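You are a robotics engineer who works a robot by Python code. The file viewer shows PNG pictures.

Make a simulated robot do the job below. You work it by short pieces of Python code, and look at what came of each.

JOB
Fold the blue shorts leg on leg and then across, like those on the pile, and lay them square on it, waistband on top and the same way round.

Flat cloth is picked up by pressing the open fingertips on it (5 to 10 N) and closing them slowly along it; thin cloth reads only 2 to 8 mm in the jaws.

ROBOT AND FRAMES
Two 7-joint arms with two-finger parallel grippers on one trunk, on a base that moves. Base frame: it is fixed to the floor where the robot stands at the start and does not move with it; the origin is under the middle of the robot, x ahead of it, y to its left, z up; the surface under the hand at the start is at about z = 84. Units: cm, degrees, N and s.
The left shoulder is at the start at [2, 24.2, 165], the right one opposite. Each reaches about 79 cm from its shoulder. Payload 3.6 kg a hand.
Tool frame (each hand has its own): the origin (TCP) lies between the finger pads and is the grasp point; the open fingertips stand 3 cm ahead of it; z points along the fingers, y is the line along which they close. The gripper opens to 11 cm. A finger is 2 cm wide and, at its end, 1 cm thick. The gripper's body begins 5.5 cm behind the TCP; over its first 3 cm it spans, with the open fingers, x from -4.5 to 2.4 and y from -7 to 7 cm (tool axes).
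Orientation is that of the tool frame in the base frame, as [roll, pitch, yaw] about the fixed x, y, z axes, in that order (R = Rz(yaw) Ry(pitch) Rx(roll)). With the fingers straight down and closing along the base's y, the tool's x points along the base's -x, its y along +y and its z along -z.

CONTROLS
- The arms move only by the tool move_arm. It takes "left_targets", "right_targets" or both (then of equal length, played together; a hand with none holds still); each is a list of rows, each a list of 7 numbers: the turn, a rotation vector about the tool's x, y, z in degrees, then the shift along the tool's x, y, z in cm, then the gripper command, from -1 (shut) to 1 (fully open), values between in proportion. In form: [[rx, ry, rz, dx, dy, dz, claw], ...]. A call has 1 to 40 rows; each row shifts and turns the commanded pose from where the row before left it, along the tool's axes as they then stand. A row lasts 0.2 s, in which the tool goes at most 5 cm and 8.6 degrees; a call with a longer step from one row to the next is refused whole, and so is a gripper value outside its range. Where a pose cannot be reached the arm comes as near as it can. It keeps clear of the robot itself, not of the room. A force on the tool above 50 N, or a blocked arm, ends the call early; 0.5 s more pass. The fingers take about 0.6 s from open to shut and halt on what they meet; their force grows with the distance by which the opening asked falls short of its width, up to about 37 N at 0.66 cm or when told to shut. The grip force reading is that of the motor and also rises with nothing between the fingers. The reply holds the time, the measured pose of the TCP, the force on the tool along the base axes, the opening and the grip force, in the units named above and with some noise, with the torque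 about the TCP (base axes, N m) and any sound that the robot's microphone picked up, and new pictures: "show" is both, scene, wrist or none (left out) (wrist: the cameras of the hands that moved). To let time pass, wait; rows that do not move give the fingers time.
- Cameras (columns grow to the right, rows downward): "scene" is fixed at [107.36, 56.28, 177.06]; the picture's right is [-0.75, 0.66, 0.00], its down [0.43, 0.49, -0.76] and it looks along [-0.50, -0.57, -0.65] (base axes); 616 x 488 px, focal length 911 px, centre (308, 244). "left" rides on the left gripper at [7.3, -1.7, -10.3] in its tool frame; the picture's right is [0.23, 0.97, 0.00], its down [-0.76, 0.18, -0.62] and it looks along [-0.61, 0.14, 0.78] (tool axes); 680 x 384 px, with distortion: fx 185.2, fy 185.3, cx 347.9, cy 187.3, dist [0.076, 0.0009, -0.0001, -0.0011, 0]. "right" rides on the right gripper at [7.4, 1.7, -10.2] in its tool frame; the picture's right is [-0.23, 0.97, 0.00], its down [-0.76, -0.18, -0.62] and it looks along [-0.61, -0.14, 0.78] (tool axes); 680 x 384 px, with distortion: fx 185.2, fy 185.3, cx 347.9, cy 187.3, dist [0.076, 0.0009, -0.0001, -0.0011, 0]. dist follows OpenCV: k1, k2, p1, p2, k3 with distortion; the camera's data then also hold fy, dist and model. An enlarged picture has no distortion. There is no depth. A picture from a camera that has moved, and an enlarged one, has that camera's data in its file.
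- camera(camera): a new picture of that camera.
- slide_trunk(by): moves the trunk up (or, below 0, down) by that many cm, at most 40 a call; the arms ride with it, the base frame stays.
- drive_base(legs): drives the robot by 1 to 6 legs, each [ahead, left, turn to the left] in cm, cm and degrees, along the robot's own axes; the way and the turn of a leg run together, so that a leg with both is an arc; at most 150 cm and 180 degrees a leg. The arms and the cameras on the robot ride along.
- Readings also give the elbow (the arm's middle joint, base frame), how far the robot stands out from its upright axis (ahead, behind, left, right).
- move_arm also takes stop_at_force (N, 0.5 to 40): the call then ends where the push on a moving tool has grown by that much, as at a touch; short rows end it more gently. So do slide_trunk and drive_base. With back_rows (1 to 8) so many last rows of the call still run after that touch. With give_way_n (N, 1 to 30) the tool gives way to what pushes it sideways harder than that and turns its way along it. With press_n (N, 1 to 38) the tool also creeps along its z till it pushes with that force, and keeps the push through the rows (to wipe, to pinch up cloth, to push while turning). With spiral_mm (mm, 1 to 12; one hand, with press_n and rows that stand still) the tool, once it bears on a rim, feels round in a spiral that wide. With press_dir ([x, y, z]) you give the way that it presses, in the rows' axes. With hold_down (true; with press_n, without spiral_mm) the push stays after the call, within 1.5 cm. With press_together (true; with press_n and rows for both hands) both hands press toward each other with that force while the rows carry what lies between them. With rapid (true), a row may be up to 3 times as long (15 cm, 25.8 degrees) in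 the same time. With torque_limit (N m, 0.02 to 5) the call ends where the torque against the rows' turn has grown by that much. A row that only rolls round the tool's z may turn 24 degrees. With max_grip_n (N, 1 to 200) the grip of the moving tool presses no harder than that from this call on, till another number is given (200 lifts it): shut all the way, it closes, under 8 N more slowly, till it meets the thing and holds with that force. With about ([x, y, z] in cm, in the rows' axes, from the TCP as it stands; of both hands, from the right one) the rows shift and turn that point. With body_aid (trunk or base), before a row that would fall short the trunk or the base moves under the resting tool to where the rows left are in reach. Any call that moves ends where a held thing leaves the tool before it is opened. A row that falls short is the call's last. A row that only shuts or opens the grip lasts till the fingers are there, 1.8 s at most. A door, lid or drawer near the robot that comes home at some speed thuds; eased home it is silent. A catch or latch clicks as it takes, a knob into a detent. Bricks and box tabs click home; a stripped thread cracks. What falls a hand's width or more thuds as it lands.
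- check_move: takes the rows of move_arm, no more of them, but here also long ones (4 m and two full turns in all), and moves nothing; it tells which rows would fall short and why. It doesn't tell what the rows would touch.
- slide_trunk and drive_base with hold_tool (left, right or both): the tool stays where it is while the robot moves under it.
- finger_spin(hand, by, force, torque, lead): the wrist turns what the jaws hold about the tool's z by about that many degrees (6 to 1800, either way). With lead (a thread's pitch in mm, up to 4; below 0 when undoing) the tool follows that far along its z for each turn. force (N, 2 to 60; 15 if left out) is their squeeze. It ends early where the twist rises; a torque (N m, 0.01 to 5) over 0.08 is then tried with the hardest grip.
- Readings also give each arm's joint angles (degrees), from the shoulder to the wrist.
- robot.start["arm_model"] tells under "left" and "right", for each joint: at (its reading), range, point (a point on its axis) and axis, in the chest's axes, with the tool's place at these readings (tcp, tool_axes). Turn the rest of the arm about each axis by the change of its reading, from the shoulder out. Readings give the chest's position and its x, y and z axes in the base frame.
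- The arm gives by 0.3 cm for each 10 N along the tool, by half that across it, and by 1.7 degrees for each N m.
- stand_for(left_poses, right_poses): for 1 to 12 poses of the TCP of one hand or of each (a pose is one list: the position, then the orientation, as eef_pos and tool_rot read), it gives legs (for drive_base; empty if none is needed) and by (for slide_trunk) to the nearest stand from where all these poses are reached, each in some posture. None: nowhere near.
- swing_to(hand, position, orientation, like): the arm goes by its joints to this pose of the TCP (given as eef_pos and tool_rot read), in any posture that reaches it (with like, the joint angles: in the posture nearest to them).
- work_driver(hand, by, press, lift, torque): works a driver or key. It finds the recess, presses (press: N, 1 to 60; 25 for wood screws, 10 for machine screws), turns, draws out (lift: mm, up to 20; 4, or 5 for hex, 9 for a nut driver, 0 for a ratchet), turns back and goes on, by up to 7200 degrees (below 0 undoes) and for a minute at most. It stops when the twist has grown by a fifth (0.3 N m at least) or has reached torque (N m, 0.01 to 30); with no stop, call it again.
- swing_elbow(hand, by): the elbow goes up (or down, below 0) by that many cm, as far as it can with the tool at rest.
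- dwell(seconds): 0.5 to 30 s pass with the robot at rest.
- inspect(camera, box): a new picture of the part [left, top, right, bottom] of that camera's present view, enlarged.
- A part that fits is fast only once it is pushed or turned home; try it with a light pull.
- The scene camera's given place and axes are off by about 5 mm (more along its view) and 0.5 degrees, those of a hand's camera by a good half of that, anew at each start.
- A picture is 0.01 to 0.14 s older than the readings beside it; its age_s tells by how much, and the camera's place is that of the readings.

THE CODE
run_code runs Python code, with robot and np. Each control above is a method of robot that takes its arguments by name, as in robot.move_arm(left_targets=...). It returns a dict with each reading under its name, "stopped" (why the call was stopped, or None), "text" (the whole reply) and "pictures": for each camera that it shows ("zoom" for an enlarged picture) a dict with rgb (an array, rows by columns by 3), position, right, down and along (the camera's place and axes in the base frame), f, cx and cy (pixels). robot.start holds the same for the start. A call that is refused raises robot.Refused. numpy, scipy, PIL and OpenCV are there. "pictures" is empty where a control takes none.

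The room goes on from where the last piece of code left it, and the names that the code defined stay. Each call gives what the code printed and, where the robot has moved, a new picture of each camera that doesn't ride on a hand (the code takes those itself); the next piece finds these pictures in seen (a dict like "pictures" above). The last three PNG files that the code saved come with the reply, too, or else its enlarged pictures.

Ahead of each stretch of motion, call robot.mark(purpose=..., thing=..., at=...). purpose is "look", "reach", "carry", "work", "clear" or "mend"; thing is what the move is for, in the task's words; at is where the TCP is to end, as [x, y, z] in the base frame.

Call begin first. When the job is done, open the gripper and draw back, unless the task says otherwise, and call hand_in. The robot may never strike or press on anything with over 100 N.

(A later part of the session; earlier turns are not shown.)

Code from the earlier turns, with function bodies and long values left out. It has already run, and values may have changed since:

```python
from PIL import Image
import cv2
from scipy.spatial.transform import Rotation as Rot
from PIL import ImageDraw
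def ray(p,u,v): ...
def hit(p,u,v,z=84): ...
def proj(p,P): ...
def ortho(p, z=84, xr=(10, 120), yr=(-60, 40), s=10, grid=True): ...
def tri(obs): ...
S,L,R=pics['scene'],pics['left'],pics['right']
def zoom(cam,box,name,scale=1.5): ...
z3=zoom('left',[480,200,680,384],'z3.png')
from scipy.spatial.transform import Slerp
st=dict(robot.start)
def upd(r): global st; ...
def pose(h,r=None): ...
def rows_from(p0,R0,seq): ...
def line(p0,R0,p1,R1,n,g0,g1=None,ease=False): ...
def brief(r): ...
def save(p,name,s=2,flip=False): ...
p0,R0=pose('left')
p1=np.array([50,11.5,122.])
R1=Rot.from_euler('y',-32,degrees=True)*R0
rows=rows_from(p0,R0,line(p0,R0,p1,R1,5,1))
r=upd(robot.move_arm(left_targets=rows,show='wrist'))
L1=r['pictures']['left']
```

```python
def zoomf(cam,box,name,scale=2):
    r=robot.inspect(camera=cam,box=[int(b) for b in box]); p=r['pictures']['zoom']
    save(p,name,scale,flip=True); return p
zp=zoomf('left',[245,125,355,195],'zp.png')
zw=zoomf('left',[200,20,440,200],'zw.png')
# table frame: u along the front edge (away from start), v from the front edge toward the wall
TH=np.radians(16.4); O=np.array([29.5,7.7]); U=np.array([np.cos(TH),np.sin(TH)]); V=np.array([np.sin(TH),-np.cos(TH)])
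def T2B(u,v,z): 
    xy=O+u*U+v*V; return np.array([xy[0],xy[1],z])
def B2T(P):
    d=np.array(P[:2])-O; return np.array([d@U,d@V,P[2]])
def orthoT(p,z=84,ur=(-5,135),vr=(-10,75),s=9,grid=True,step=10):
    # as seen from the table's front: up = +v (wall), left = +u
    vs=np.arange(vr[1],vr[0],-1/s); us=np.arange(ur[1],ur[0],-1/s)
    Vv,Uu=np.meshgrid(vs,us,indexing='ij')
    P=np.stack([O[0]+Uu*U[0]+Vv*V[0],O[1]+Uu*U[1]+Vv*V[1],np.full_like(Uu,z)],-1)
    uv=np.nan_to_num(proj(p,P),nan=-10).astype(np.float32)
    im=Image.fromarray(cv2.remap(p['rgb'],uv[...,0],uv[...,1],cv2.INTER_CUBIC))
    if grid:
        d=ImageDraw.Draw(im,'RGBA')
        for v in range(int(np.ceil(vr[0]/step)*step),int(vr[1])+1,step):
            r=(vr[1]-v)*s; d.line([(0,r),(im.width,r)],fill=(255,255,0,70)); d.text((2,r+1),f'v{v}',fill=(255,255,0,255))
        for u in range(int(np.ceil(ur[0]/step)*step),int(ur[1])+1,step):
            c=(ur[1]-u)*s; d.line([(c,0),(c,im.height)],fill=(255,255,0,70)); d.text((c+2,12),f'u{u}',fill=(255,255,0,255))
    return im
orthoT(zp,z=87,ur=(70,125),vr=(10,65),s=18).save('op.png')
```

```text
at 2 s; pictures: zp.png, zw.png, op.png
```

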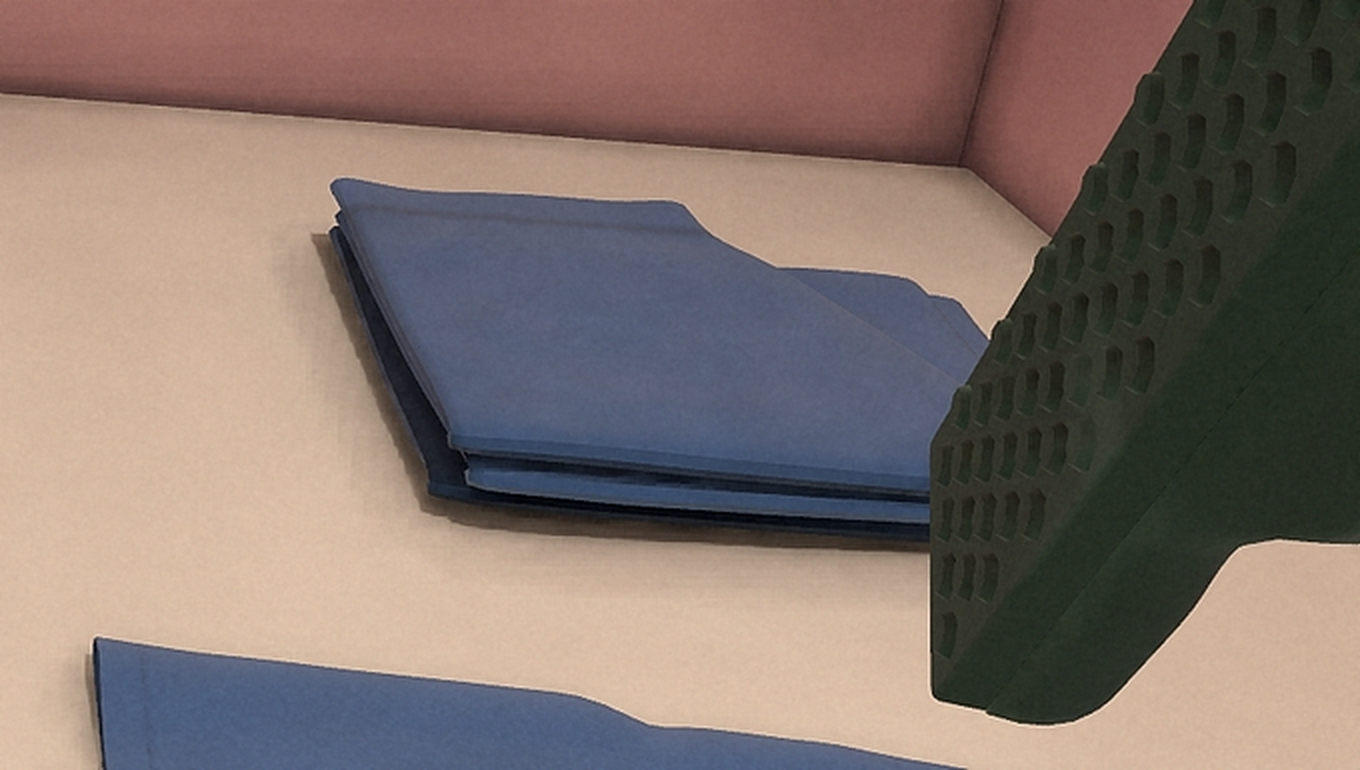

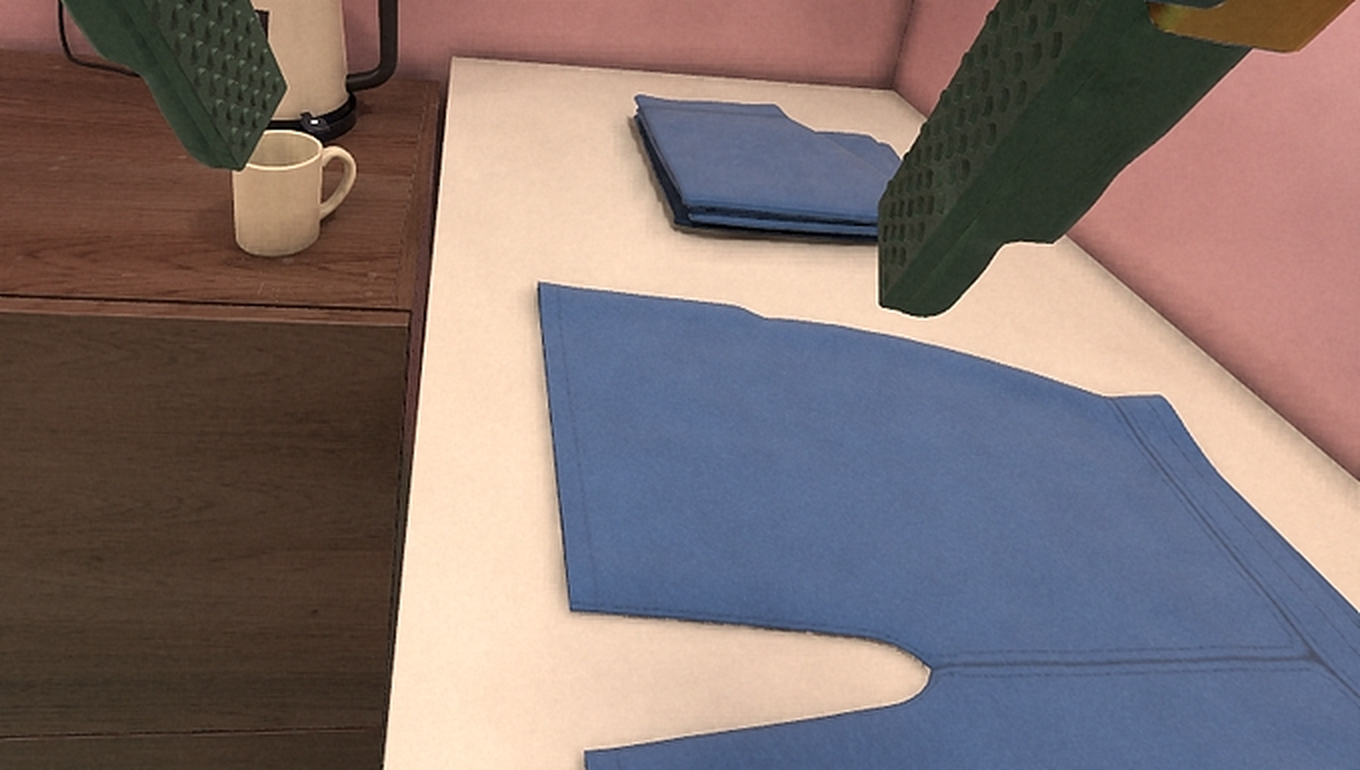

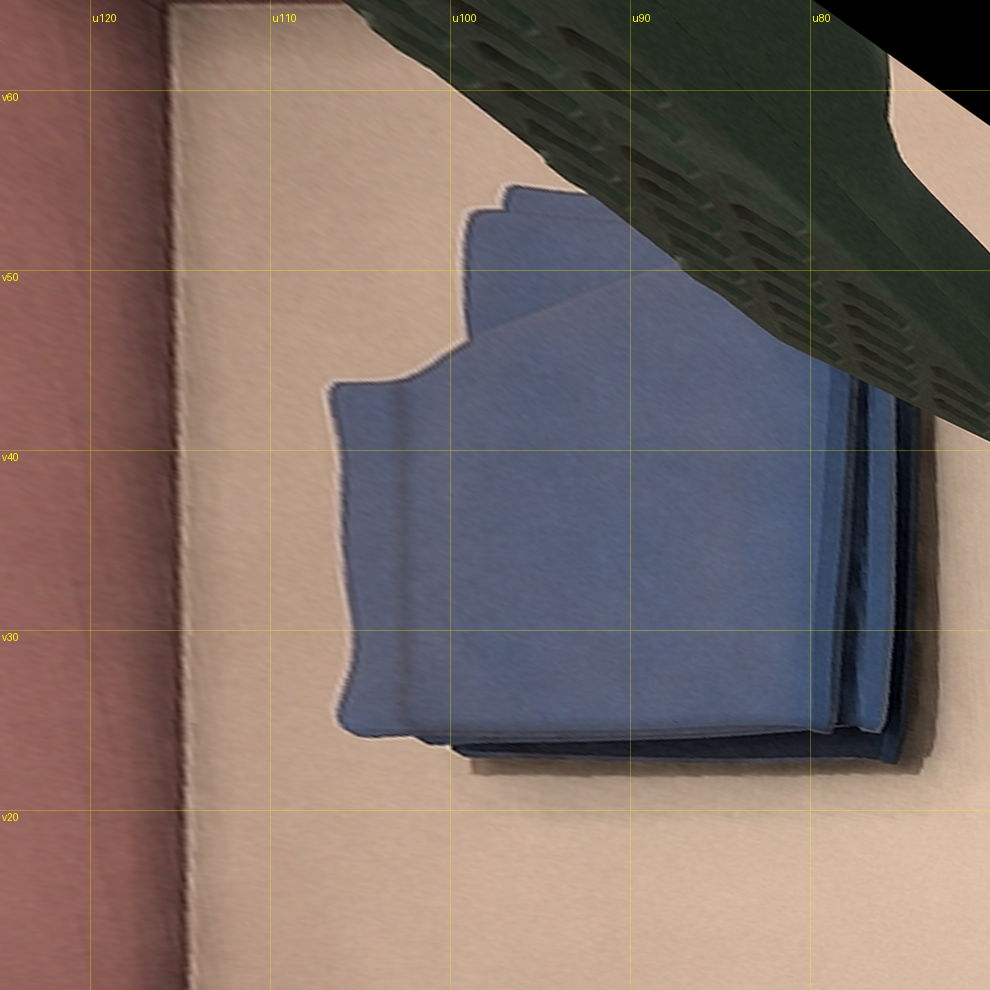

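```python
np.set_printoptions(precision=2,suppress=True)
def hf(p,x,y,z,s=2):  # from flipped, scaled picture
    H,W=p['rgb'].shape[:2]
    return B2T(hit(p,W-x/s,H-y/s,z))
def obsf(p,x,y,s=2):
    H,W=p['rgb'].shape[:2]; return (p,W-x/s,H-y/s)
print('table far corners',hf(zw,452,57,83.7),hf(zw,893,90,83.7), 'front',hf(zw,386,768,83.7))
print('pile bottom near-front',hf(zp,430,497,84),hf(zp,928,543,84),'far-front',hf(zp,328,238,84))
for z in (86,87,88,89): print(z,'top',hf(zp,452,434,z),hf(zp,338,180,z),hf(zp,680,202,z))
print('far hem',hf(zw,539,283,84.3),'far in hem',hf(zw,570,610,84.3),'far waist',hf(zw,1163,396,84.5),'crotch',hf(zw,931,670,84),'cf',hf(zw,1311,656,84.3))
print('near hem',B2T(hit(S,422.5,335,84.4)),'waist',B2T(hit(S,103.5,261,84.7)),'crotch',B2T(hit(S,175,438,84)),'cf',B2T(hit(S,42.5,361,84.3)),'in hem',B2T(hit(S,316.5,483,84.2)))
# cabinet
P,e=tri([obsf(L1,153,510),(L,1052/2,470/2)]); print('door gap top',B2T(P),e)
P,e=tri([obsf(L1,228,738),(L,921/2,328/2)]); print('door gap bottom',B2T(P),e)
P,e=tri([obsf(L1,172,551),(L,1017/2,438/2)]); print('handle top',B2T(P),e)
P,e=tri([obsf(L1,195,638),(L,968/2,383/2)]); print('handle bot',B2T(P),e)
P,e=tri([obsf(zw,287,148),(R,1178/2,498/2)]); print('mug rim',B2T(P),e)
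def Rtool(yaw,tilt=0,tilt_dir=None):
    # yaw: heading (deg, base) toward which the hand camera looks; tilt: fingers lean toward tilt_dir heading
    Rr=Rot.from_euler('z',yaw,degrees=True)*Rot.from_matrix(np.diag([-1,1,-1.]))
    if tilt:
        a=np.radians(yaw if tilt_dir is None else tilt_dir)
        Rr=Rot.from_rotvec(np.array([np.sin(a),-np.cos(a),0])*np.radians(tilt))*Rr
    return Rr
def PP(P,Rr): return [*map(float,P),*map(float,Rr.as_euler('xyz',degrees=True))]
for x in (60,70,80,100):
    r=robot.stand_for(left_poses=[PP([x,24,87],Rtool(0))],right_poses=[PP([x,-24,87],Rtool(0))]); print(x,r['text'])
r=robot.stand_for(left_poses=[PP([70,24,30],Rtool(0))],right_poses=[PP([70,-24,30],Rtool(0))]); print(r['text'])
r=robot.stand_for(left_poses=[PP(T2B(82,26,91),Rtool(16))],right_poses=[PP(T2B(82,54,91),Rtool(16))]); print(r['text'])
```

```text
table far corners [123.16   0.8   83.7 ] [125.09  70.25  83.7 ] front [33.22  0.27 83.7 ]
pile bottom near-front [80.12 24.21 84.  ] [78.81 45.38 84.  ] far-front [105.31  24.46  84.  ]
86 top [81.87 25.19 86.  ] [108.51  25.26  86.  ] [109.32  44.78  86.  ]
87 top [80.08 24.58 87.  ] [106.07  24.65  87.  ] [106.86  43.69  87.  ]
88 top [78.29 23.98 88.  ] [103.63  24.04  88.  ] [104.41  42.6   88.  ]
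89 top [76.51 23.37 89.  ] [101.19  23.43  89.  ] [101.95  41.51  89.  ]
far hem [68.84  9.59 84.3 ] far in hem [39.98  9.21 84.3 ] far waist [57.36 59.71 84.5 ] crotch [36.78 28.31 84.  ] cf [36.97 51.71 84.3 ]
near hem [ 5.15  8.96 84.4 ] waist [17.46 56.98 84.7 ] crotch [37.34 27.35 84.  ] cf [36.99 50.5  84.3 ] in hem [33.62  8.74 84.2 ]
door gap top [ 69.87 -66.84  78.73] [0.25, 0.25]
door gap bottom [ 73.64 -70.61  19.76] [0.13, 0.13]
handle top [ 67.19 -63.4   73.08] [0.04, 0.04]
handle bot [ 64.45 -61.04  58.52] [0.08, 0.08]
mug rim [ 79.12 -13.52  89.92] [0.24, 0.24]
60 legs: []
by: -60.0
70 legs: [[15.0, 0.0, 0.0]]
by: -50.0
80 legs: [[30.0, 22.5, 0.0]]
by: -50.0
100 legs: [[60.0, 30.0, 0.0]]
by: -50.0
legs: None
by: None
legs: None
by: None
at 2 s; pictures: scene
```

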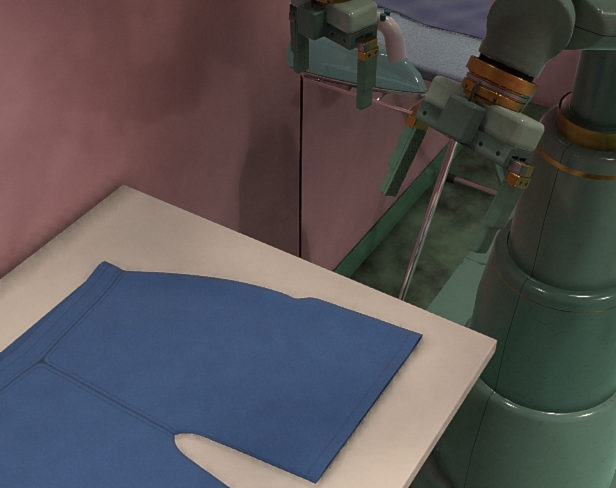

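```python
zb=zoom('scene',[376,200,616,488],'zb0.png',1)
im=Image.fromarray(np.clip((zb['rgb']/255.)**0.6*255,0,255).astype(np.uint8)); im=im.resize((im.width*2,im.height*2),Image.LANCZOS)
d=ImageDraw.Draw(im)
a=np.linspace(0,2*np.pi,200)
for rad,z,col in [(27,0,'red'),(27,25,'orange'),(15,55,'yellow'),(13,80,'cyan')]:
    uv=proj(zb,np.stack([rad*np.cos(a),rad*np.sin(a),np.full_like(a,z)],-1))*2
    for q in uv: d.ellipse([q[0]-1,q[1]-1,q[0]+1,q[1]+1],fill=col)
im.save('zb.png')
# silhouette radius: distance of the pixel's ray from the upright axis
for u,v in [(526,170),(512,235),(498,250),(484,280),(475,325),(468,400),(470,440),(436,455),(440,470)]:
    o,dd=ray(S,u,v); t=-(o[:2]@dd[:2])/(dd[:2]@dd[:2]); P=o+t*dd; print((u,v),'r',round(np.linalg.norm(P[:2]),1),'z',round(P[2],1))
```

```text
(526, 170) r 9.6 z 92.8
(512, 235) r 9.8 z 79.4
(498, 250) r 11.7 z 75.8
(484, 280) r 13.1 z 68.7
(475, 325) r 13.3 z 57.4
(468, 400) r 12.2 z 36.5
(470, 440) r 10.4 z 24.1
(436, 455) r 16.8 z 17.8
(440, 470) r 15.5 z 12.7
at 2 s; pictures: zb0.png, zb.png
```

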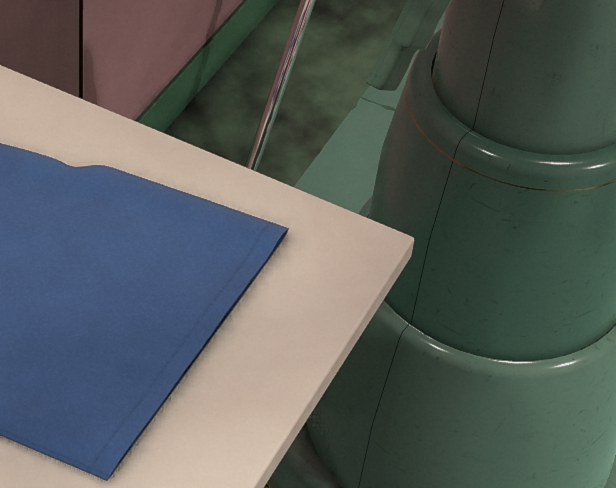

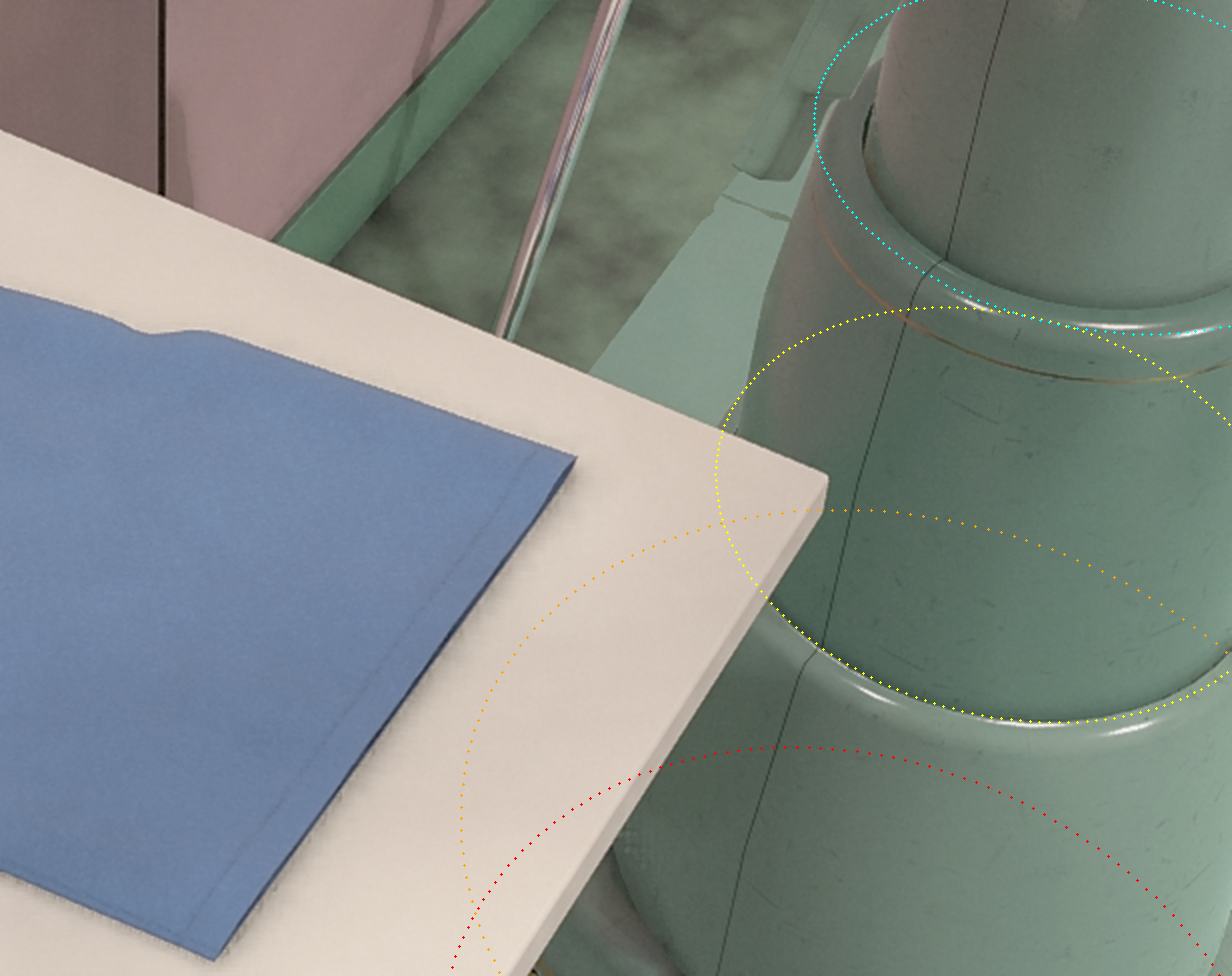

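```python
from scipy.optimize import least_squares
AM=robot.start['arm_model']
def rotm(a,t):
    a=np.asarray(a,float);a=a/np.linalg.norm(a);K=np.array([[0,-a[2],a[1]],[a[2],0,-a[0]],[-a[1],a[0],0]])
    return np.eye(3)+np.sin(t)*K+(1-np.cos(t))*K@K
def fk(h,q):
    m=AM[h];Rm=np.eye(3);t=np.zeros(3);pts=[];axs=[]
    for i in range(7):
        p=np.array(m['point'][i]);pts.append(Rm@p+t);axs.append(Rm@np.array(m['axis'][i]))
        Ri=rotm(m['axis'][i],np.radians(q[i]-m['at'][i]))
        t=t+Rm@(p-Ri@p);Rm=Rm@Ri
    return Rm@np.array(m['tcp'])+t,Rm@np.array(m['tool_axes']).T,pts,axs
print(fk('left',st['left_joint angles'])[0]+np.array(st['chest position']),st['left_eef_pos'])
def ik(h,P,Rm,q0,mar=3,iters=60):
    rg=np.array(AM[h]['range']);lo,hi=rg[:,0]+mar,rg[:,1]-mar;lo[3]=12
    q=np.clip(np.array(q0,float),lo,hi)
    for it in range(iters):
        p,Rr,pts,axs=fk(h,q)
        e=np.r_[P-p,20*Rot.from_matrix(Rm@Rr.T).as_rotvec()]
        if np.linalg.norm(e)<0.02: break
        J=np.array([np.r_[np.cross(axs[i],p-pts[i]),20*axs[i]] for i in range(7)]).T
        for k in range(3):
            dq=np.degrees(J.T@np.linalg.solve(J@J.T+2*np.eye(6),e))
            bl=((q<=lo+1e-6)&(dq<0))|((q>=hi-1e-6)&(dq>0))
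            if not bl.any(): break
            J[:,bl]=0
        q=np.clip(q+dq*min(1,20/max(1e-9,np.abs(dq).max())),lo,hi)
    return q,np.linalg.norm(e),pts[3]
def stand(uc,vc,phi): 
    P=T2B(uc,vc,0); return np.array([P[0],P[1],np.degrees(TH)-90+phi])
def tochest(b,zs,P,Rr):
    Rz=Rot.from_euler('z',b[2],degrees=True)
    return Rz.inv().apply(np.array(P)-[b[0],b[1],zs]),(Rz.inv()*Rr).as_matrix()
HU=np.degrees(TH); HV=HU-90
U3=np.r_[U,0];V3=np.r_[V,0];Z3=np.array([0,0,1.])
def RT(yaw=0,tu=0,tv=0):
    # hand looking along +u turned by yaw; fingers lean tu toward +u and tv toward +v
    d=np.tan(np.radians(tu))*U3+np.tan(np.radians(tv))*V3-Z3; d/=np.linalg.norm(d)
    ax=np.cross(-Z3,d);s=np.linalg.norm(ax)
    Rt=Rot.identity() if s<1e-9 else Rot.from_rotvec(ax/s*np.arccos(-d[2]))
    return Rt*Rtool(HU+yaw)
def tcp_from_tip(tip,Rr): return np.array(tip)-Rr.apply([0,0,3.])
QS={'left':[[50,-10,-50,60,60,-100,60],[60,-15,-80,60,100,-100,60]],'right':[[50,20,-10,50,48,-120,57],[60,0,-40,40,80,-100,60]]}
def feas(h,b,zs,tip,Rr):
    P,Rm=tochest(b,zs,tcp_from_tip(tip,Rr),Rr)
    best=min((ik(h,P,Rm,q0) for q0 in QS[h]),key=lambda x:x[1]); return best
ZT=83.7
def arc(th):
    t=np.radians(th)
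    return T2B(37-29.5*np.cos(t),15.5,ZT+0.5+26*np.sin(t)),T2B(37-17.7*np.cos(t),50.5,ZT+0.5+15*np.sin(t))
for zs in (120,):
  for c in [(-18,-2,80),(-17,-6,72),(-8,-16,60),(0,-17,55),(10,-17,55),(20,-17,55),(30,-17,55),(36,-17,55),(36,-17,65)]:
    b=stand(*c)
    for tv in (0,25):
        s=''
        for th in range(0,181,20):
            H,W=arc(th)
            s+=' %4.1f/%4.1f'%(feas('left',b,zs,H,RT(0,0,tv))[1],feas('right',b,zs,W,RT(0,0,tv))[1])
        print(zs,c,tv,s)
```

```text
[ 49.89  11.58 121.99] [49.95, 11.53, 122.02]
120 (-18, -2, 80) 0   0.0/ 0.0  0.0/ 0.0  0.0/ 0.0  0.0/ 0.0  0.9/ 0.6  6.2/ 4.6 11.6/ 8.5 16.4/11.9 20.2/14.5 22.9/16.1
120 (-18, -2, 80) 25   0.0/ 0.0  0.0/ 0.0  0.0/ 0.0  0.0/ 0.0  0.0/ 0.0  2.2/ 2.2  8.2/ 6.3 13.5/10.0 17.8/12.8 20.6/14.5
120 (-17, -6, 72) 0   0.0/ 0.0  0.0/ 0.0  0.0/ 0.0  0.0/ 0.2  0.1/ 3.7  5.2/ 7.7 10.3/11.5 14.8/14.9 18.5/17.6 20.9/19.1
120 (-17, -6, 72) 25   0.0/ 0.0  0.0/ 0.0  0.0/ 0.0  0.0/ 0.0  0.0/ 0.7  0.8/ 4.9  6.5/ 9.1 11.6/12.8 15.7/15.7 18.5/17.4
120 (-8, -16, 60) 0   1.4/ 0.0  0.3/ 0.0  0.0/ 0.7  0.0/ 3.0  0.0/ 6.2  2.8/ 9.7  6.7/13.2 10.4/16.4 13.5/18.9 15.6/20.4
120 (-8, -16, 60) 25   0.0/ 0.0  0.0/ 0.0  0.0/ 0.0  0.0/ 0.0  0.0/ 2.1  0.0/ 6.0  1.8/ 9.9  6.1/13.4  9.6/16.2 12.2/17.9
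120 (0, -17, 55) 0   5.5/ 0.0  2.4/ 0.0  0.1/ 0.0  0.0/ 1.0  0.0/ 3.9  0.0/ 7.1  2.2/10.4  5.3/13.4  8.0/15.7 10.0/17.2
120 (0, -17, 55) 25   0.0/ 0.0  0.0/ 0.0  0.0/ 0.0  0.0/ 0.0  0.0/ 0.0  0.0/ 3.0  0.0/ 6.6  0.4/10.0  3.6/12.6  6.0/14.3
120 (10, -17, 55) 0  11.2/ 0.0  8.5/ 0.0  5.0/ 0.0  1.0/ 0.0  0.0/ 0.0  0.0/ 1.9  0.0/ 4.9  0.9/ 7.5  3.2/ 9.6  5.0/11.0
120 (10, -17, 55) 25   2.8/ 0.0  4.2/ 0.0  2.9/ 0.0  0.0/ 0.0  0.0/ 0.0  0.0/ 0.0  0.0/ 0.5  0.0/ 3.5  0.0/ 6.0  0.4/ 7.5
120 (20, -17, 55) 0  14.1/ 0.0 15.3/ 0.0 11.2/ 0.0  7.4/ 0.0  1.3/ 0.0  0.0/ 0.0  0.0/ 0.0  0.0/ 2.3  0.0/ 4.2  0.8/ 5.4
120 (20, -17, 55) 25  13.6/ 0.0  9.2/ 0.0  9.2/ 0.0  2.6/ 0.0  0.0/ 0.0  0.0/ 0.0  0.0/ 0.0  0.0/ 0.0  0.0/ 0.0  0.0/ 1.4
120 (30, -17, 55) 0  18.6/ 0.0 19.5/ 0.0 17.9/ 0.0 11.9/ 0.0  9.5/ 0.0  1.1/ 0.0  0.0/ 0.0  0.0/ 0.0  0.0/ 0.0  0.0/ 0.6
120 (30, -17, 55) 25  16.8/ 0.0 16.0/ 0.0 14.5/ 0.0  9.1/ 0.0  1.9/ 0.0  0.0/ 0.0  0.0/ 0.0  0.0/ 0.0  0.0/ 0.0  0.0/ 0.0
120 (36, -17, 55) 0  23.7/ 0.0 22.7/ 0.0 22.3/ 0.0 15.6/ 0.0  9.6/ 0.0  5.9/ 0.0  0.0/ 0.0  0.0/ 0.0  0.0/ 0.0  0.0/ 0.0
120 (36, -17, 55) 25  19.3/ 0.0 19.4/ 0.0 14.5/ 0.0 12.9/ 0.0  5.9/ 0.0  0.0/ 0.0  0.0/ 0.0  0.0/ 0.0  0.0/ 0.0  0.0/ 0.0
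120 (36, -17, 65) 0  22.6/ 0.0 18.2/ 0.0 18.8/ 0.0 17.5/ 0.0 18.0/ 0.0  8.9/ 0.0  5.5/ 0.0  1.5/ 0.0  0.6/ 0.0  1.1/ 0.0
120 (36, -17, 65) 25  14.6/ 0.0 11.9/ 0.0 12.2/ 0.0 13.7/ 0.0  8.0/ 0.0  3.2/ 0.0  0.0/ 0.0  0.0/ 0.0  0.0/ 0.0  0.0/ 0.0
at 2 s; pictures: none, as the robot has not moved
```

```python
zs=125
for c in [(-17,-5,73.6),(-16,-8,70),(-11,-13.5,63),(-3,-17,57),(8,-17,55),(14,-17,55)]:
    b=stand(*c); s=''
    for th,tv in [(0,0),(50,20),(60,25),(60,32),(70,32),(80,32)]:
        H,W=arc(th)
        if th==0: H=T2B(7.3,13.5,84);W=T2B(19.3,52.5,84)
        s+=' %4.1f/%4.1f'%(feas('left',b,zs,H,RT(0,0,tv))[1],feas('right',b,zs,W,RT(0,0,tv))[1])
    print(c,s)
for c in [(26,-17,55),(32,-17,55),(36,-17,55),(38,-17,58)]:
    b=stand(*c); s=''
    for th,tu,tv in [(100,0,30),(120,0,30),(150,-10,25),(180,0,0),(180,0,15),(180,-20,15),(180,-30,25)]:
        H,W=arc(th)
        s+=' %4.1f/%4.1f'%(feas('left',b,zs,H,RT(0,tu,tv))[1],feas('right',b,zs,W,RT(0,tu,tv))[1])
    print(c,s)
def emu(c,zs,tips,Rs):
    # the same pose relative to the chest, from where the robot stands now
    b=stand(*c); out=[]
    Rn=Rot.from_euler('z',st['robot x, y, heading'][2],degrees=True)
    for tip,Rr in zip(tips,Rs):
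        P,Rm=tochest(b,zs,tcp_from_tip(tip,Rr),Rr)
        out.append((Rn.apply(P)+np.array(st['chest position']),Rn*Rot.from_matrix(Rm),0))
    return out
seqL=[];seqR=[]
for c,th,tv in [((-17,-5,73.6),0,0),((-17,-5,73.6),60,28),((-11,-13.5,63),60,28),((-3,-17,57),60,28),((8,-17,55),60,28),((32,-17,55),120,28),((34,-17,55),180,15)]:
    H,W=arc(th)
    if th==0: H=T2B(7.3,13.5,84);W=T2B(19.3,52.5,84)
    a,b_=emu(c,125,[H,W],[RT(0,0,tv)]*2); seqL.append(a);seqR.append(b_); print(c,a[0],b_[0])
print(robot.check_move(left_targets=rows_from(*pose('left'),seqL),right_targets=rows_from(*pose('right'),seqR))['text'])
```

```text
(-17, -5, 73.6)   0.0/ 0.0  0.0/ 0.0  0.0/ 0.0  0.0/ 0.0  0.0/ 0.0  0.0/ 0.0
(-16, -8, 70)   0.0/ 0.0  0.0/ 0.0  0.0/ 0.0  0.0/ 0.0  0.0/ 0.0  0.0/ 0.9
(-11, -13.5, 63)   0.0/ 1.2  0.0/ 0.0  0.0/ 0.0  0.0/ 0.0  0.0/ 0.0  0.0/ 1.5
(-3, -17, 57)   3.0/ 1.2  0.0/ 0.0  0.0/ 0.0  0.0/ 0.0  0.0/ 0.0  0.0/ 0.0
(8, -17, 55)   7.4/ 0.0  0.0/ 0.0  0.0/ 0.0  0.5/ 0.0  0.0/ 0.0  0.0/ 0.0
(14, -17, 55)   9.4/ 0.0  3.1/ 0.0  0.9/ 0.0  2.3/ 0.0  1.6/ 0.0  0.0/ 0.0
(26, -17, 55)   0.0/ 0.0  0.0/ 0.0  0.0/ 0.0  0.0/ 3.4  0.0/ 0.6  0.0/ 4.8  0.0/ 5.7
(32, -17, 55)   0.1/ 0.0  0.0/ 0.0  0.0/ 0.0  0.0/ 0.7  0.0/ 0.0  0.0/ 1.7  0.0/ 2.4
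(36, -17, 55)   1.6/ 0.0  0.5/ 0.0  0.0/ 0.0  0.0/ 0.0  0.0/ 0.0  0.0/ 0.0  0.0/ 0.4
(38, -17, 58)   2.7/ 0.0  0.8/ 0.0  0.0/ 0.0  0.0/ 0.0  0.0/ 0.0  0.0/ 0.0  0.0/ 0.0
(-17, -5, 73.6) [ 28.53 -10.92 126.96] [ 51.06 -44.94 126.96]
(-17, -5, 73.6) [ 43.04  -7.26 149.33] [ 58.59 -39.17 139.8 ]
(-11, -13.5, 63) [ 42.15  -9.52 149.33] [ 63.3  -38.03 139.8 ]
(-3, -17, 57) [ 38.11 -12.35 149.33] [ 62.12 -38.49 139.8 ]
(8, -17, 55) [ 29.51 -17.33 149.33] [ 54.41 -42.61 139.8 ]
(32, -17, 55) [ 34.01 -14.17 149.33] [ 49.25 -46.23 139.8 ]
(34, -17, 55) [ 44.82  -7.38 127.06] [ 55.23 -42.81 127.06]
every row is in reach
at 2 s; pictures: scene
```

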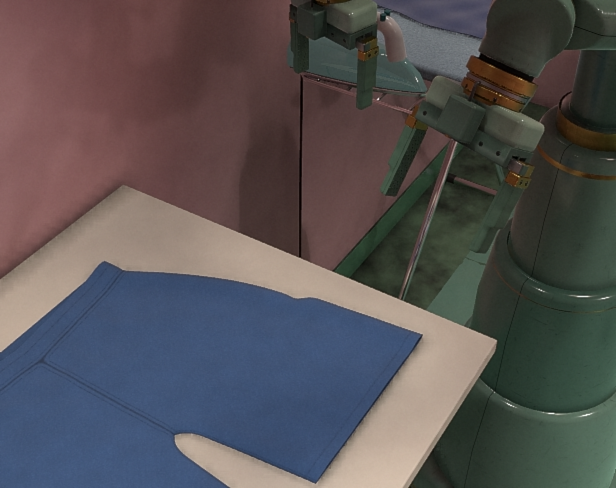

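```python
def cur_base(): return np.array([st['chest position'][0],st['chest position'][1],st['robot x, y, heading'][2]])
def leg(b0,b1):
    th=np.radians(b1[2]-b0[2]); a=np.radians(b0[2])
    d=np.array([[np.cos(a),np.sin(a)],[-np.sin(a),np.cos(a)]])@(np.array(b1[:2])-b0[:2])
    if abs(th)>1e-6:
        Vm=np.array([[np.sin(th),-(1-np.cos(th))],[1-np.cos(th),np.sin(th)]])/th; d=np.linalg.solve(Vm,d)
    return [float(d[0]),float(d[1]),float(np.degrees(th))]
def legs_to(*cs):
    b=cur_base();out=[]
    for c in cs:
        b1=stand(*c); out.append(leg(b,b1)); b=b1
    return out
def claw(w): return float(np.clip(2*w/11-1,-1,1))
def nrows(p0,R0,p1,R1,v=3.2,w=6): return int(max(1,np.ceil(max(np.linalg.norm(np.array(p1)-p0)/v,np.degrees((R0.inv()*R1).magnitude())/w))))
def tipT(h):
    p,Rr=pose(h); return B2T(p+Rr.apply([0,0,3.]))
def where():
    b=cur_base(); print('stand',B2T([b[0],b[1],0])[:2],'phi',round(b[2]-HV,1),'tips',tipT('left'),tipT('right'))
robot.mark(purpose='reach',thing='blue shorts, hem and waist corners of the near leg',at=T2B(7.3,13.5,87).tolist())
r=upd(robot.drive_base(legs=[[11.3,7.5,0]])); print(r['stopped']); where()
pl,Rl=pose('left');pr,Rr_=pose('right')
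tl=T2B(7.3,13.5,135); tr=T2B(19.3,52.5,135)
n=max(nrows(pl,Rl,tl,RT()),nrows(pr,Rr_,tr,RT()))
lr=rows_from(pl,Rl,line(pl,Rl,tl,RT(),n,1,claw(5.5),True)); rr=rows_from(pr,Rr_,line(pr,Rr_,tr,RT(),n,1,claw(5.5),True))
ck=robot.check_move(left_targets=lr,right_targets=rr)['text'];print(ck)
if 'every row' in ck:
    r=upd(robot.move_arm(left_targets=lr,right_targets=rr,show='wrist')); brief(r); where()
    L2,R2=r['pictures']['left'],r['pictures']['right']; save(L2,'l.png',flip=True); save(R2,'r.png',flip=True)
```

```text
None
stand [-17.4   -4.98] phi 73.4 tips [ 35.32  -1.44 119.44] [ 12.46  23.89 115.15]
every row is in reach
t 8.3 stopped None
left [40.18, -3.17, 135.03] [-179.9, 0.1, -163.8] F [-0.4, -0.5, 0.0] gap 5.51 gf 0.1 elb [38.91, 25.09, 148.13] q [55.6, -6.8, -78.9, 93.8, 104.5, -133.0, 157.6]
right [62.74, -37.24, 135.03] [-179.9, 0.0, -163.9] F [0.0, 0.2, -0.1] gap 5.51 gf 0.0 elb [35.71, -29.3, 147.09] q [45.6, 23.5, 3.8, 61.3, 68.9, -141.1, 23.6]
base [11.2, 7.03, -0.2] chest [11.35, 7.55, 164.96] [1.0, 0.0, 0.0006] [-76.3, 0.0] [57.0, 32.0, 30.0, 50.0]
stand [-17.45  -4.98] phi 73.4 tips [  7.18  13.45 132.03] [ 19.2   52.5  132.03]
at 8 s; pictures: scene, l.png, r.png
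```

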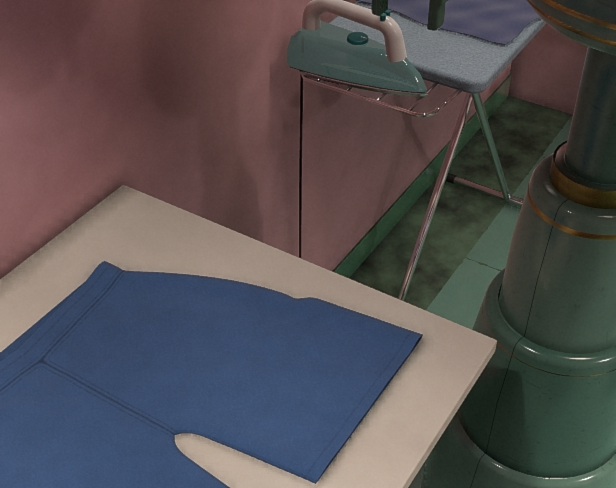

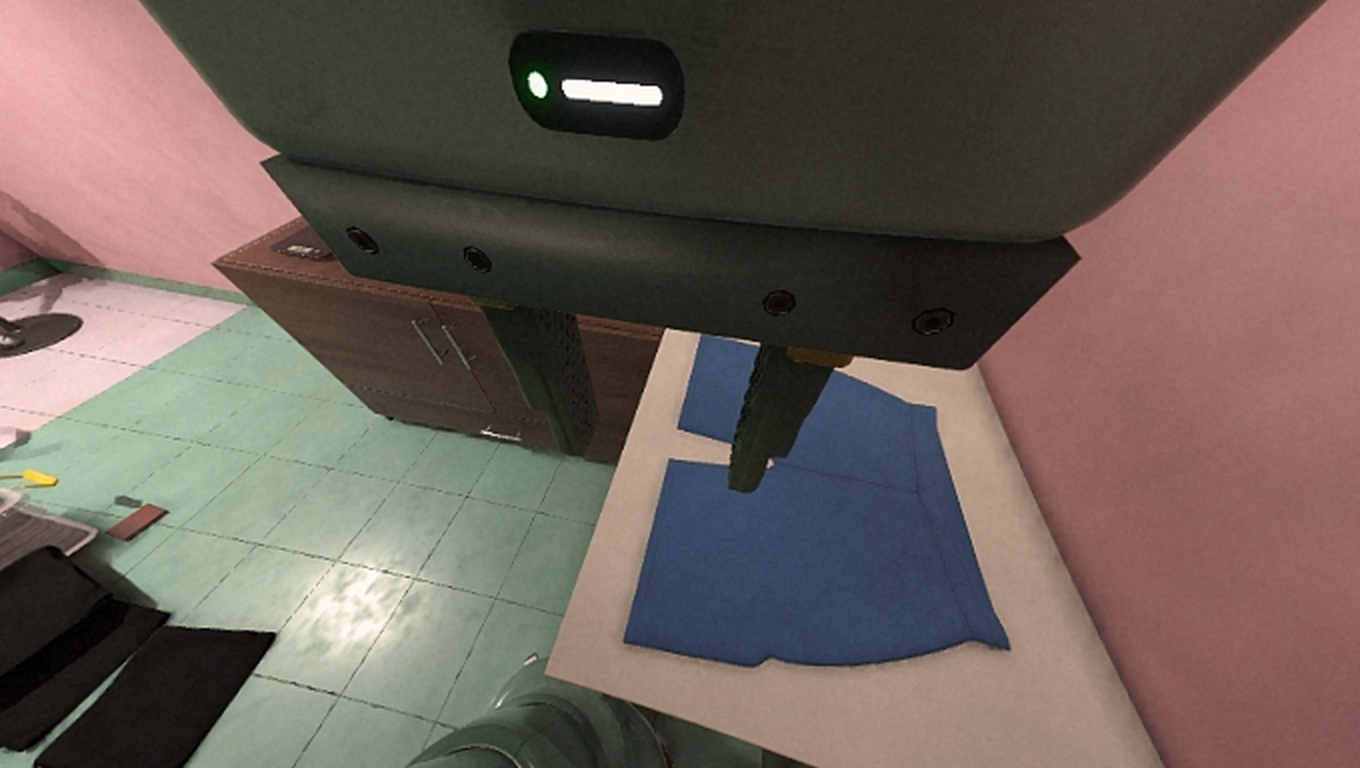

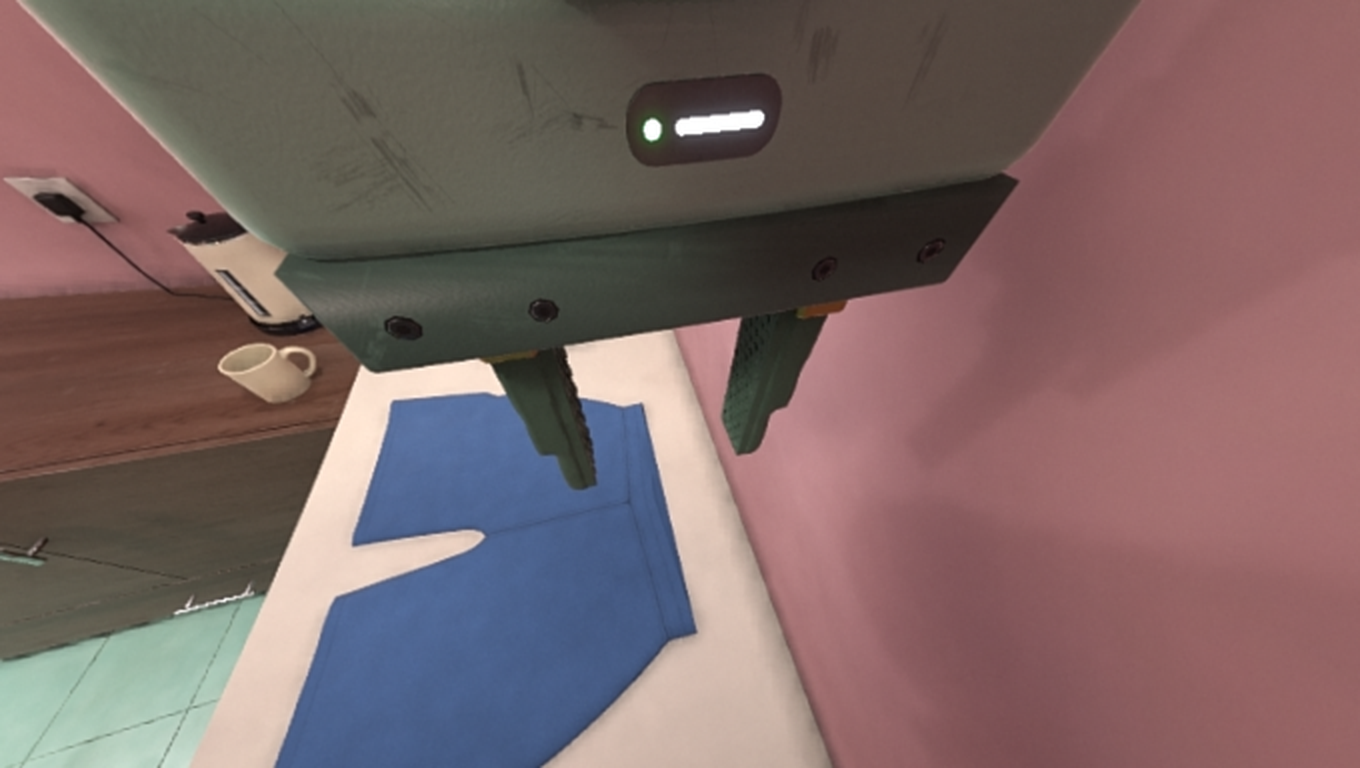

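```python
im=orthoT(L2,z=0,ur=(-60,90),vr=(-130,40),s=6); d=ImageDraw.Draw(im)
for c in [(-17.4,-5),(-3,-17),(34,-17)]:
    x,y=(90-c[0])*6,(40-c[1])*6; d.ellipse([x-32*6,y-32*6,x+32*6,y+32*6],outline='red')
im.save('floor.png')
zr=robot.inspect(camera='right',box=[310,0,560,200])['pictures']['zoom']
zl=robot.inspect(camera='left',box=[160,30,380,230])['pictures']['zoom']
a=orthoT(zr,z=84.2,ur=(0,75),vr=(0,65),s=11,step=5); b=orthoT(zl,z=84.2,ur=(0,75),vr=(0,65),s=11,step=5)
im=Image.new('RGB',(a.width*2,a.height)); im.paste(a,(0,0)); im.paste(b,(a.width,0)); im.save('two.png')
Sx=seen['scene']
for u,v in [(530,0),(540,18),(560,35)]:
    o,dd=ray(Sx,u,v); o=o-[11.35,7.55,0]; t=-(o[:2]@dd[:2])/(dd[:2]@dd[:2]); P=o+t*dd; print((u,v),'r',round(np.linalg.norm(P[:2]),1),'z',round(P[2],1))
zz=zoomf('left',[320,0,480,90],'base.png')
```

```text
(530, 0) r 13.3 z 127.4
(540, 18) r 11.7 z 125.1
(560, 35) r 9.0 z 123.1
at 8 s; pictures: floor.png, two.png, base.png
```

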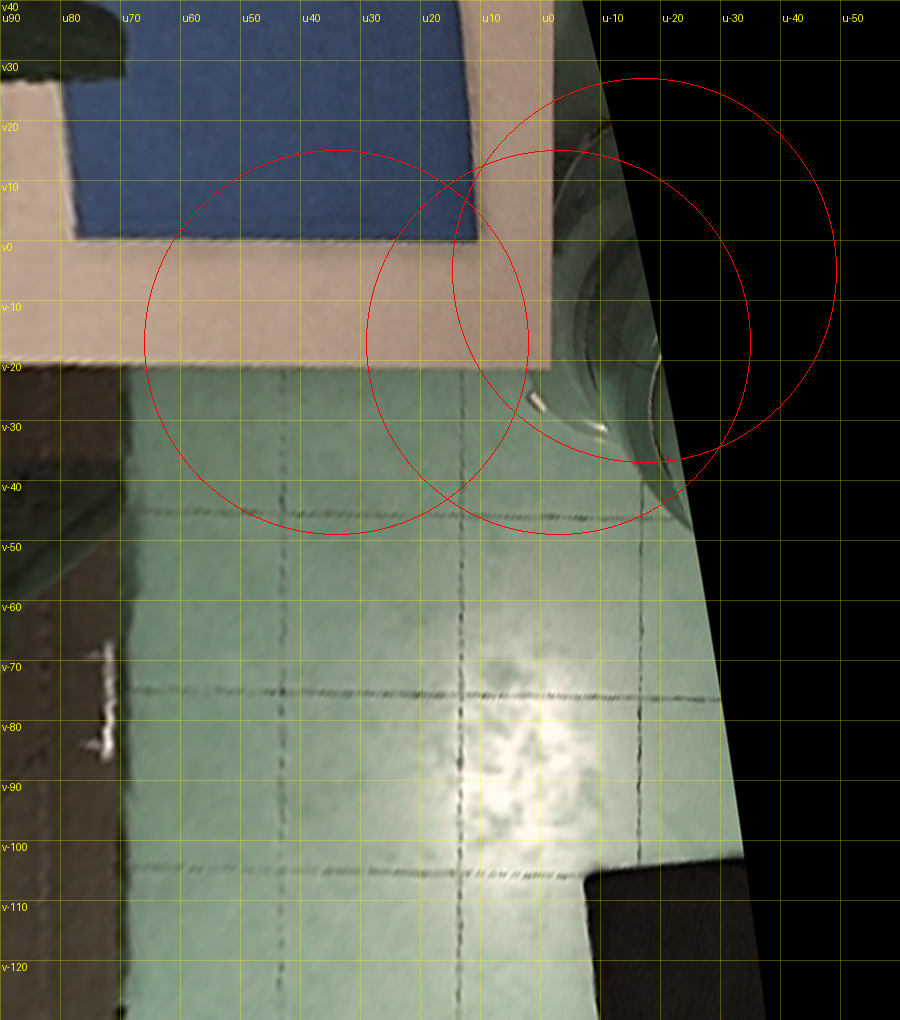

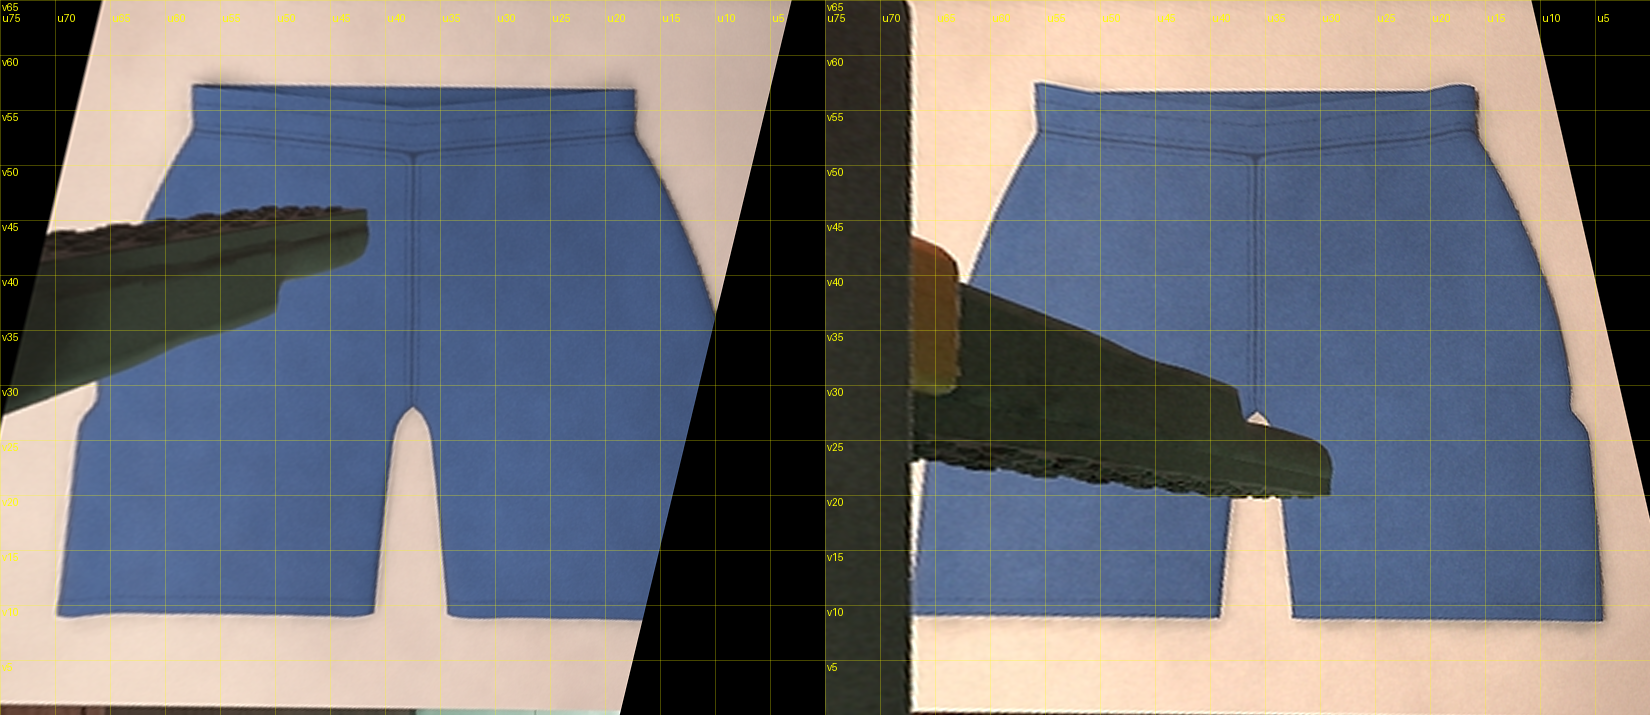

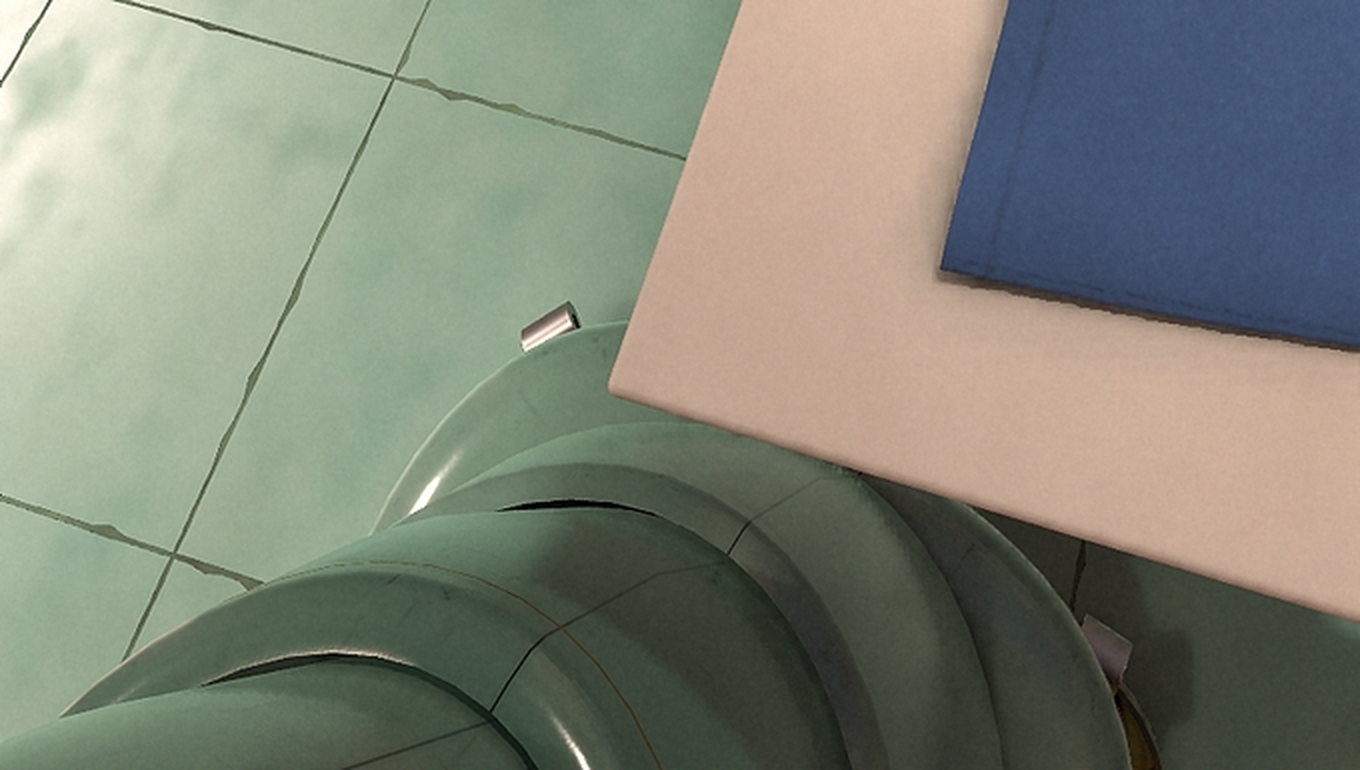

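```python
r=upd(robot.slide_trunk(by=-40)); brief(r); where()
def cam(c): return robot.camera(camera=c)['pictures'][c]
L3,R3,S3=cam('left'),cam('right'),cam('scene')
def side(ims,name):
    W=sum(i.width for i in ims);H=max(i.height for i in ims); im=Image.new('RGB',(W,H));x=0
    for i in ims: im.paste(i,(x,0)); x+=i.width
    im.save(name)
def flipim(p,s=1.3):
    im=Image.fromarray(p['rgb']).rotate(180); return im.resize((int(im.width*s),int(im.height*s)),Image.LANCZOS)
side([flipim(L3),flipim(R3)],'w.png')
side([orthoT(L3,z=84.3,ur=(-2,28),vr=(0,30),s=25,step=5),orthoT(R3,z=84.3,ur=(8,38),vr=(35,65),s=25,step=5)],'two.png')
print(tri([(L3,*proj(L3,T2B(5,8.8,84.3)))]*1+[(S,422.5,335)]))
```

```text
t 13.9 stopped None
left [40.25, -3.24, 95.06] [179.9, 0.0, -163.8] F [-0.4, -0.1, 0.1] gap 5.51 gf 0.1 elb [46.98, 23.91, 121.61] q [91.1, -9.3, -106.1, 99.2, 109.7, -90.3, 153.0]
right [62.77, -37.24, 95.01] [-179.9, 0.0, -163.5] F [0.4, 0.2, -0.1] gap 5.51 gf 0.1 elb [38.27, -25.59, 103.8] q [46.0, 14.8, 20.0, 74.1, 66.6, -158.4, 26.9]
base [11.2, 7.03, -0.2] chest [14.89, 7.51, 124.94] [0.9952, 0.0, -0.0976] [-36.3, 40.0] [58.0, 32.0, 30.0, 50.0]
stand [-14.07  -3.94] phi 73.4 tips [ 7.22 13.52 92.06] [19.23 52.51 92.01]
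(array([36.84,  0.58, 84.34]), [0.1, 0.1])
at 14 s; pictures: scene, w.png, two.png
```

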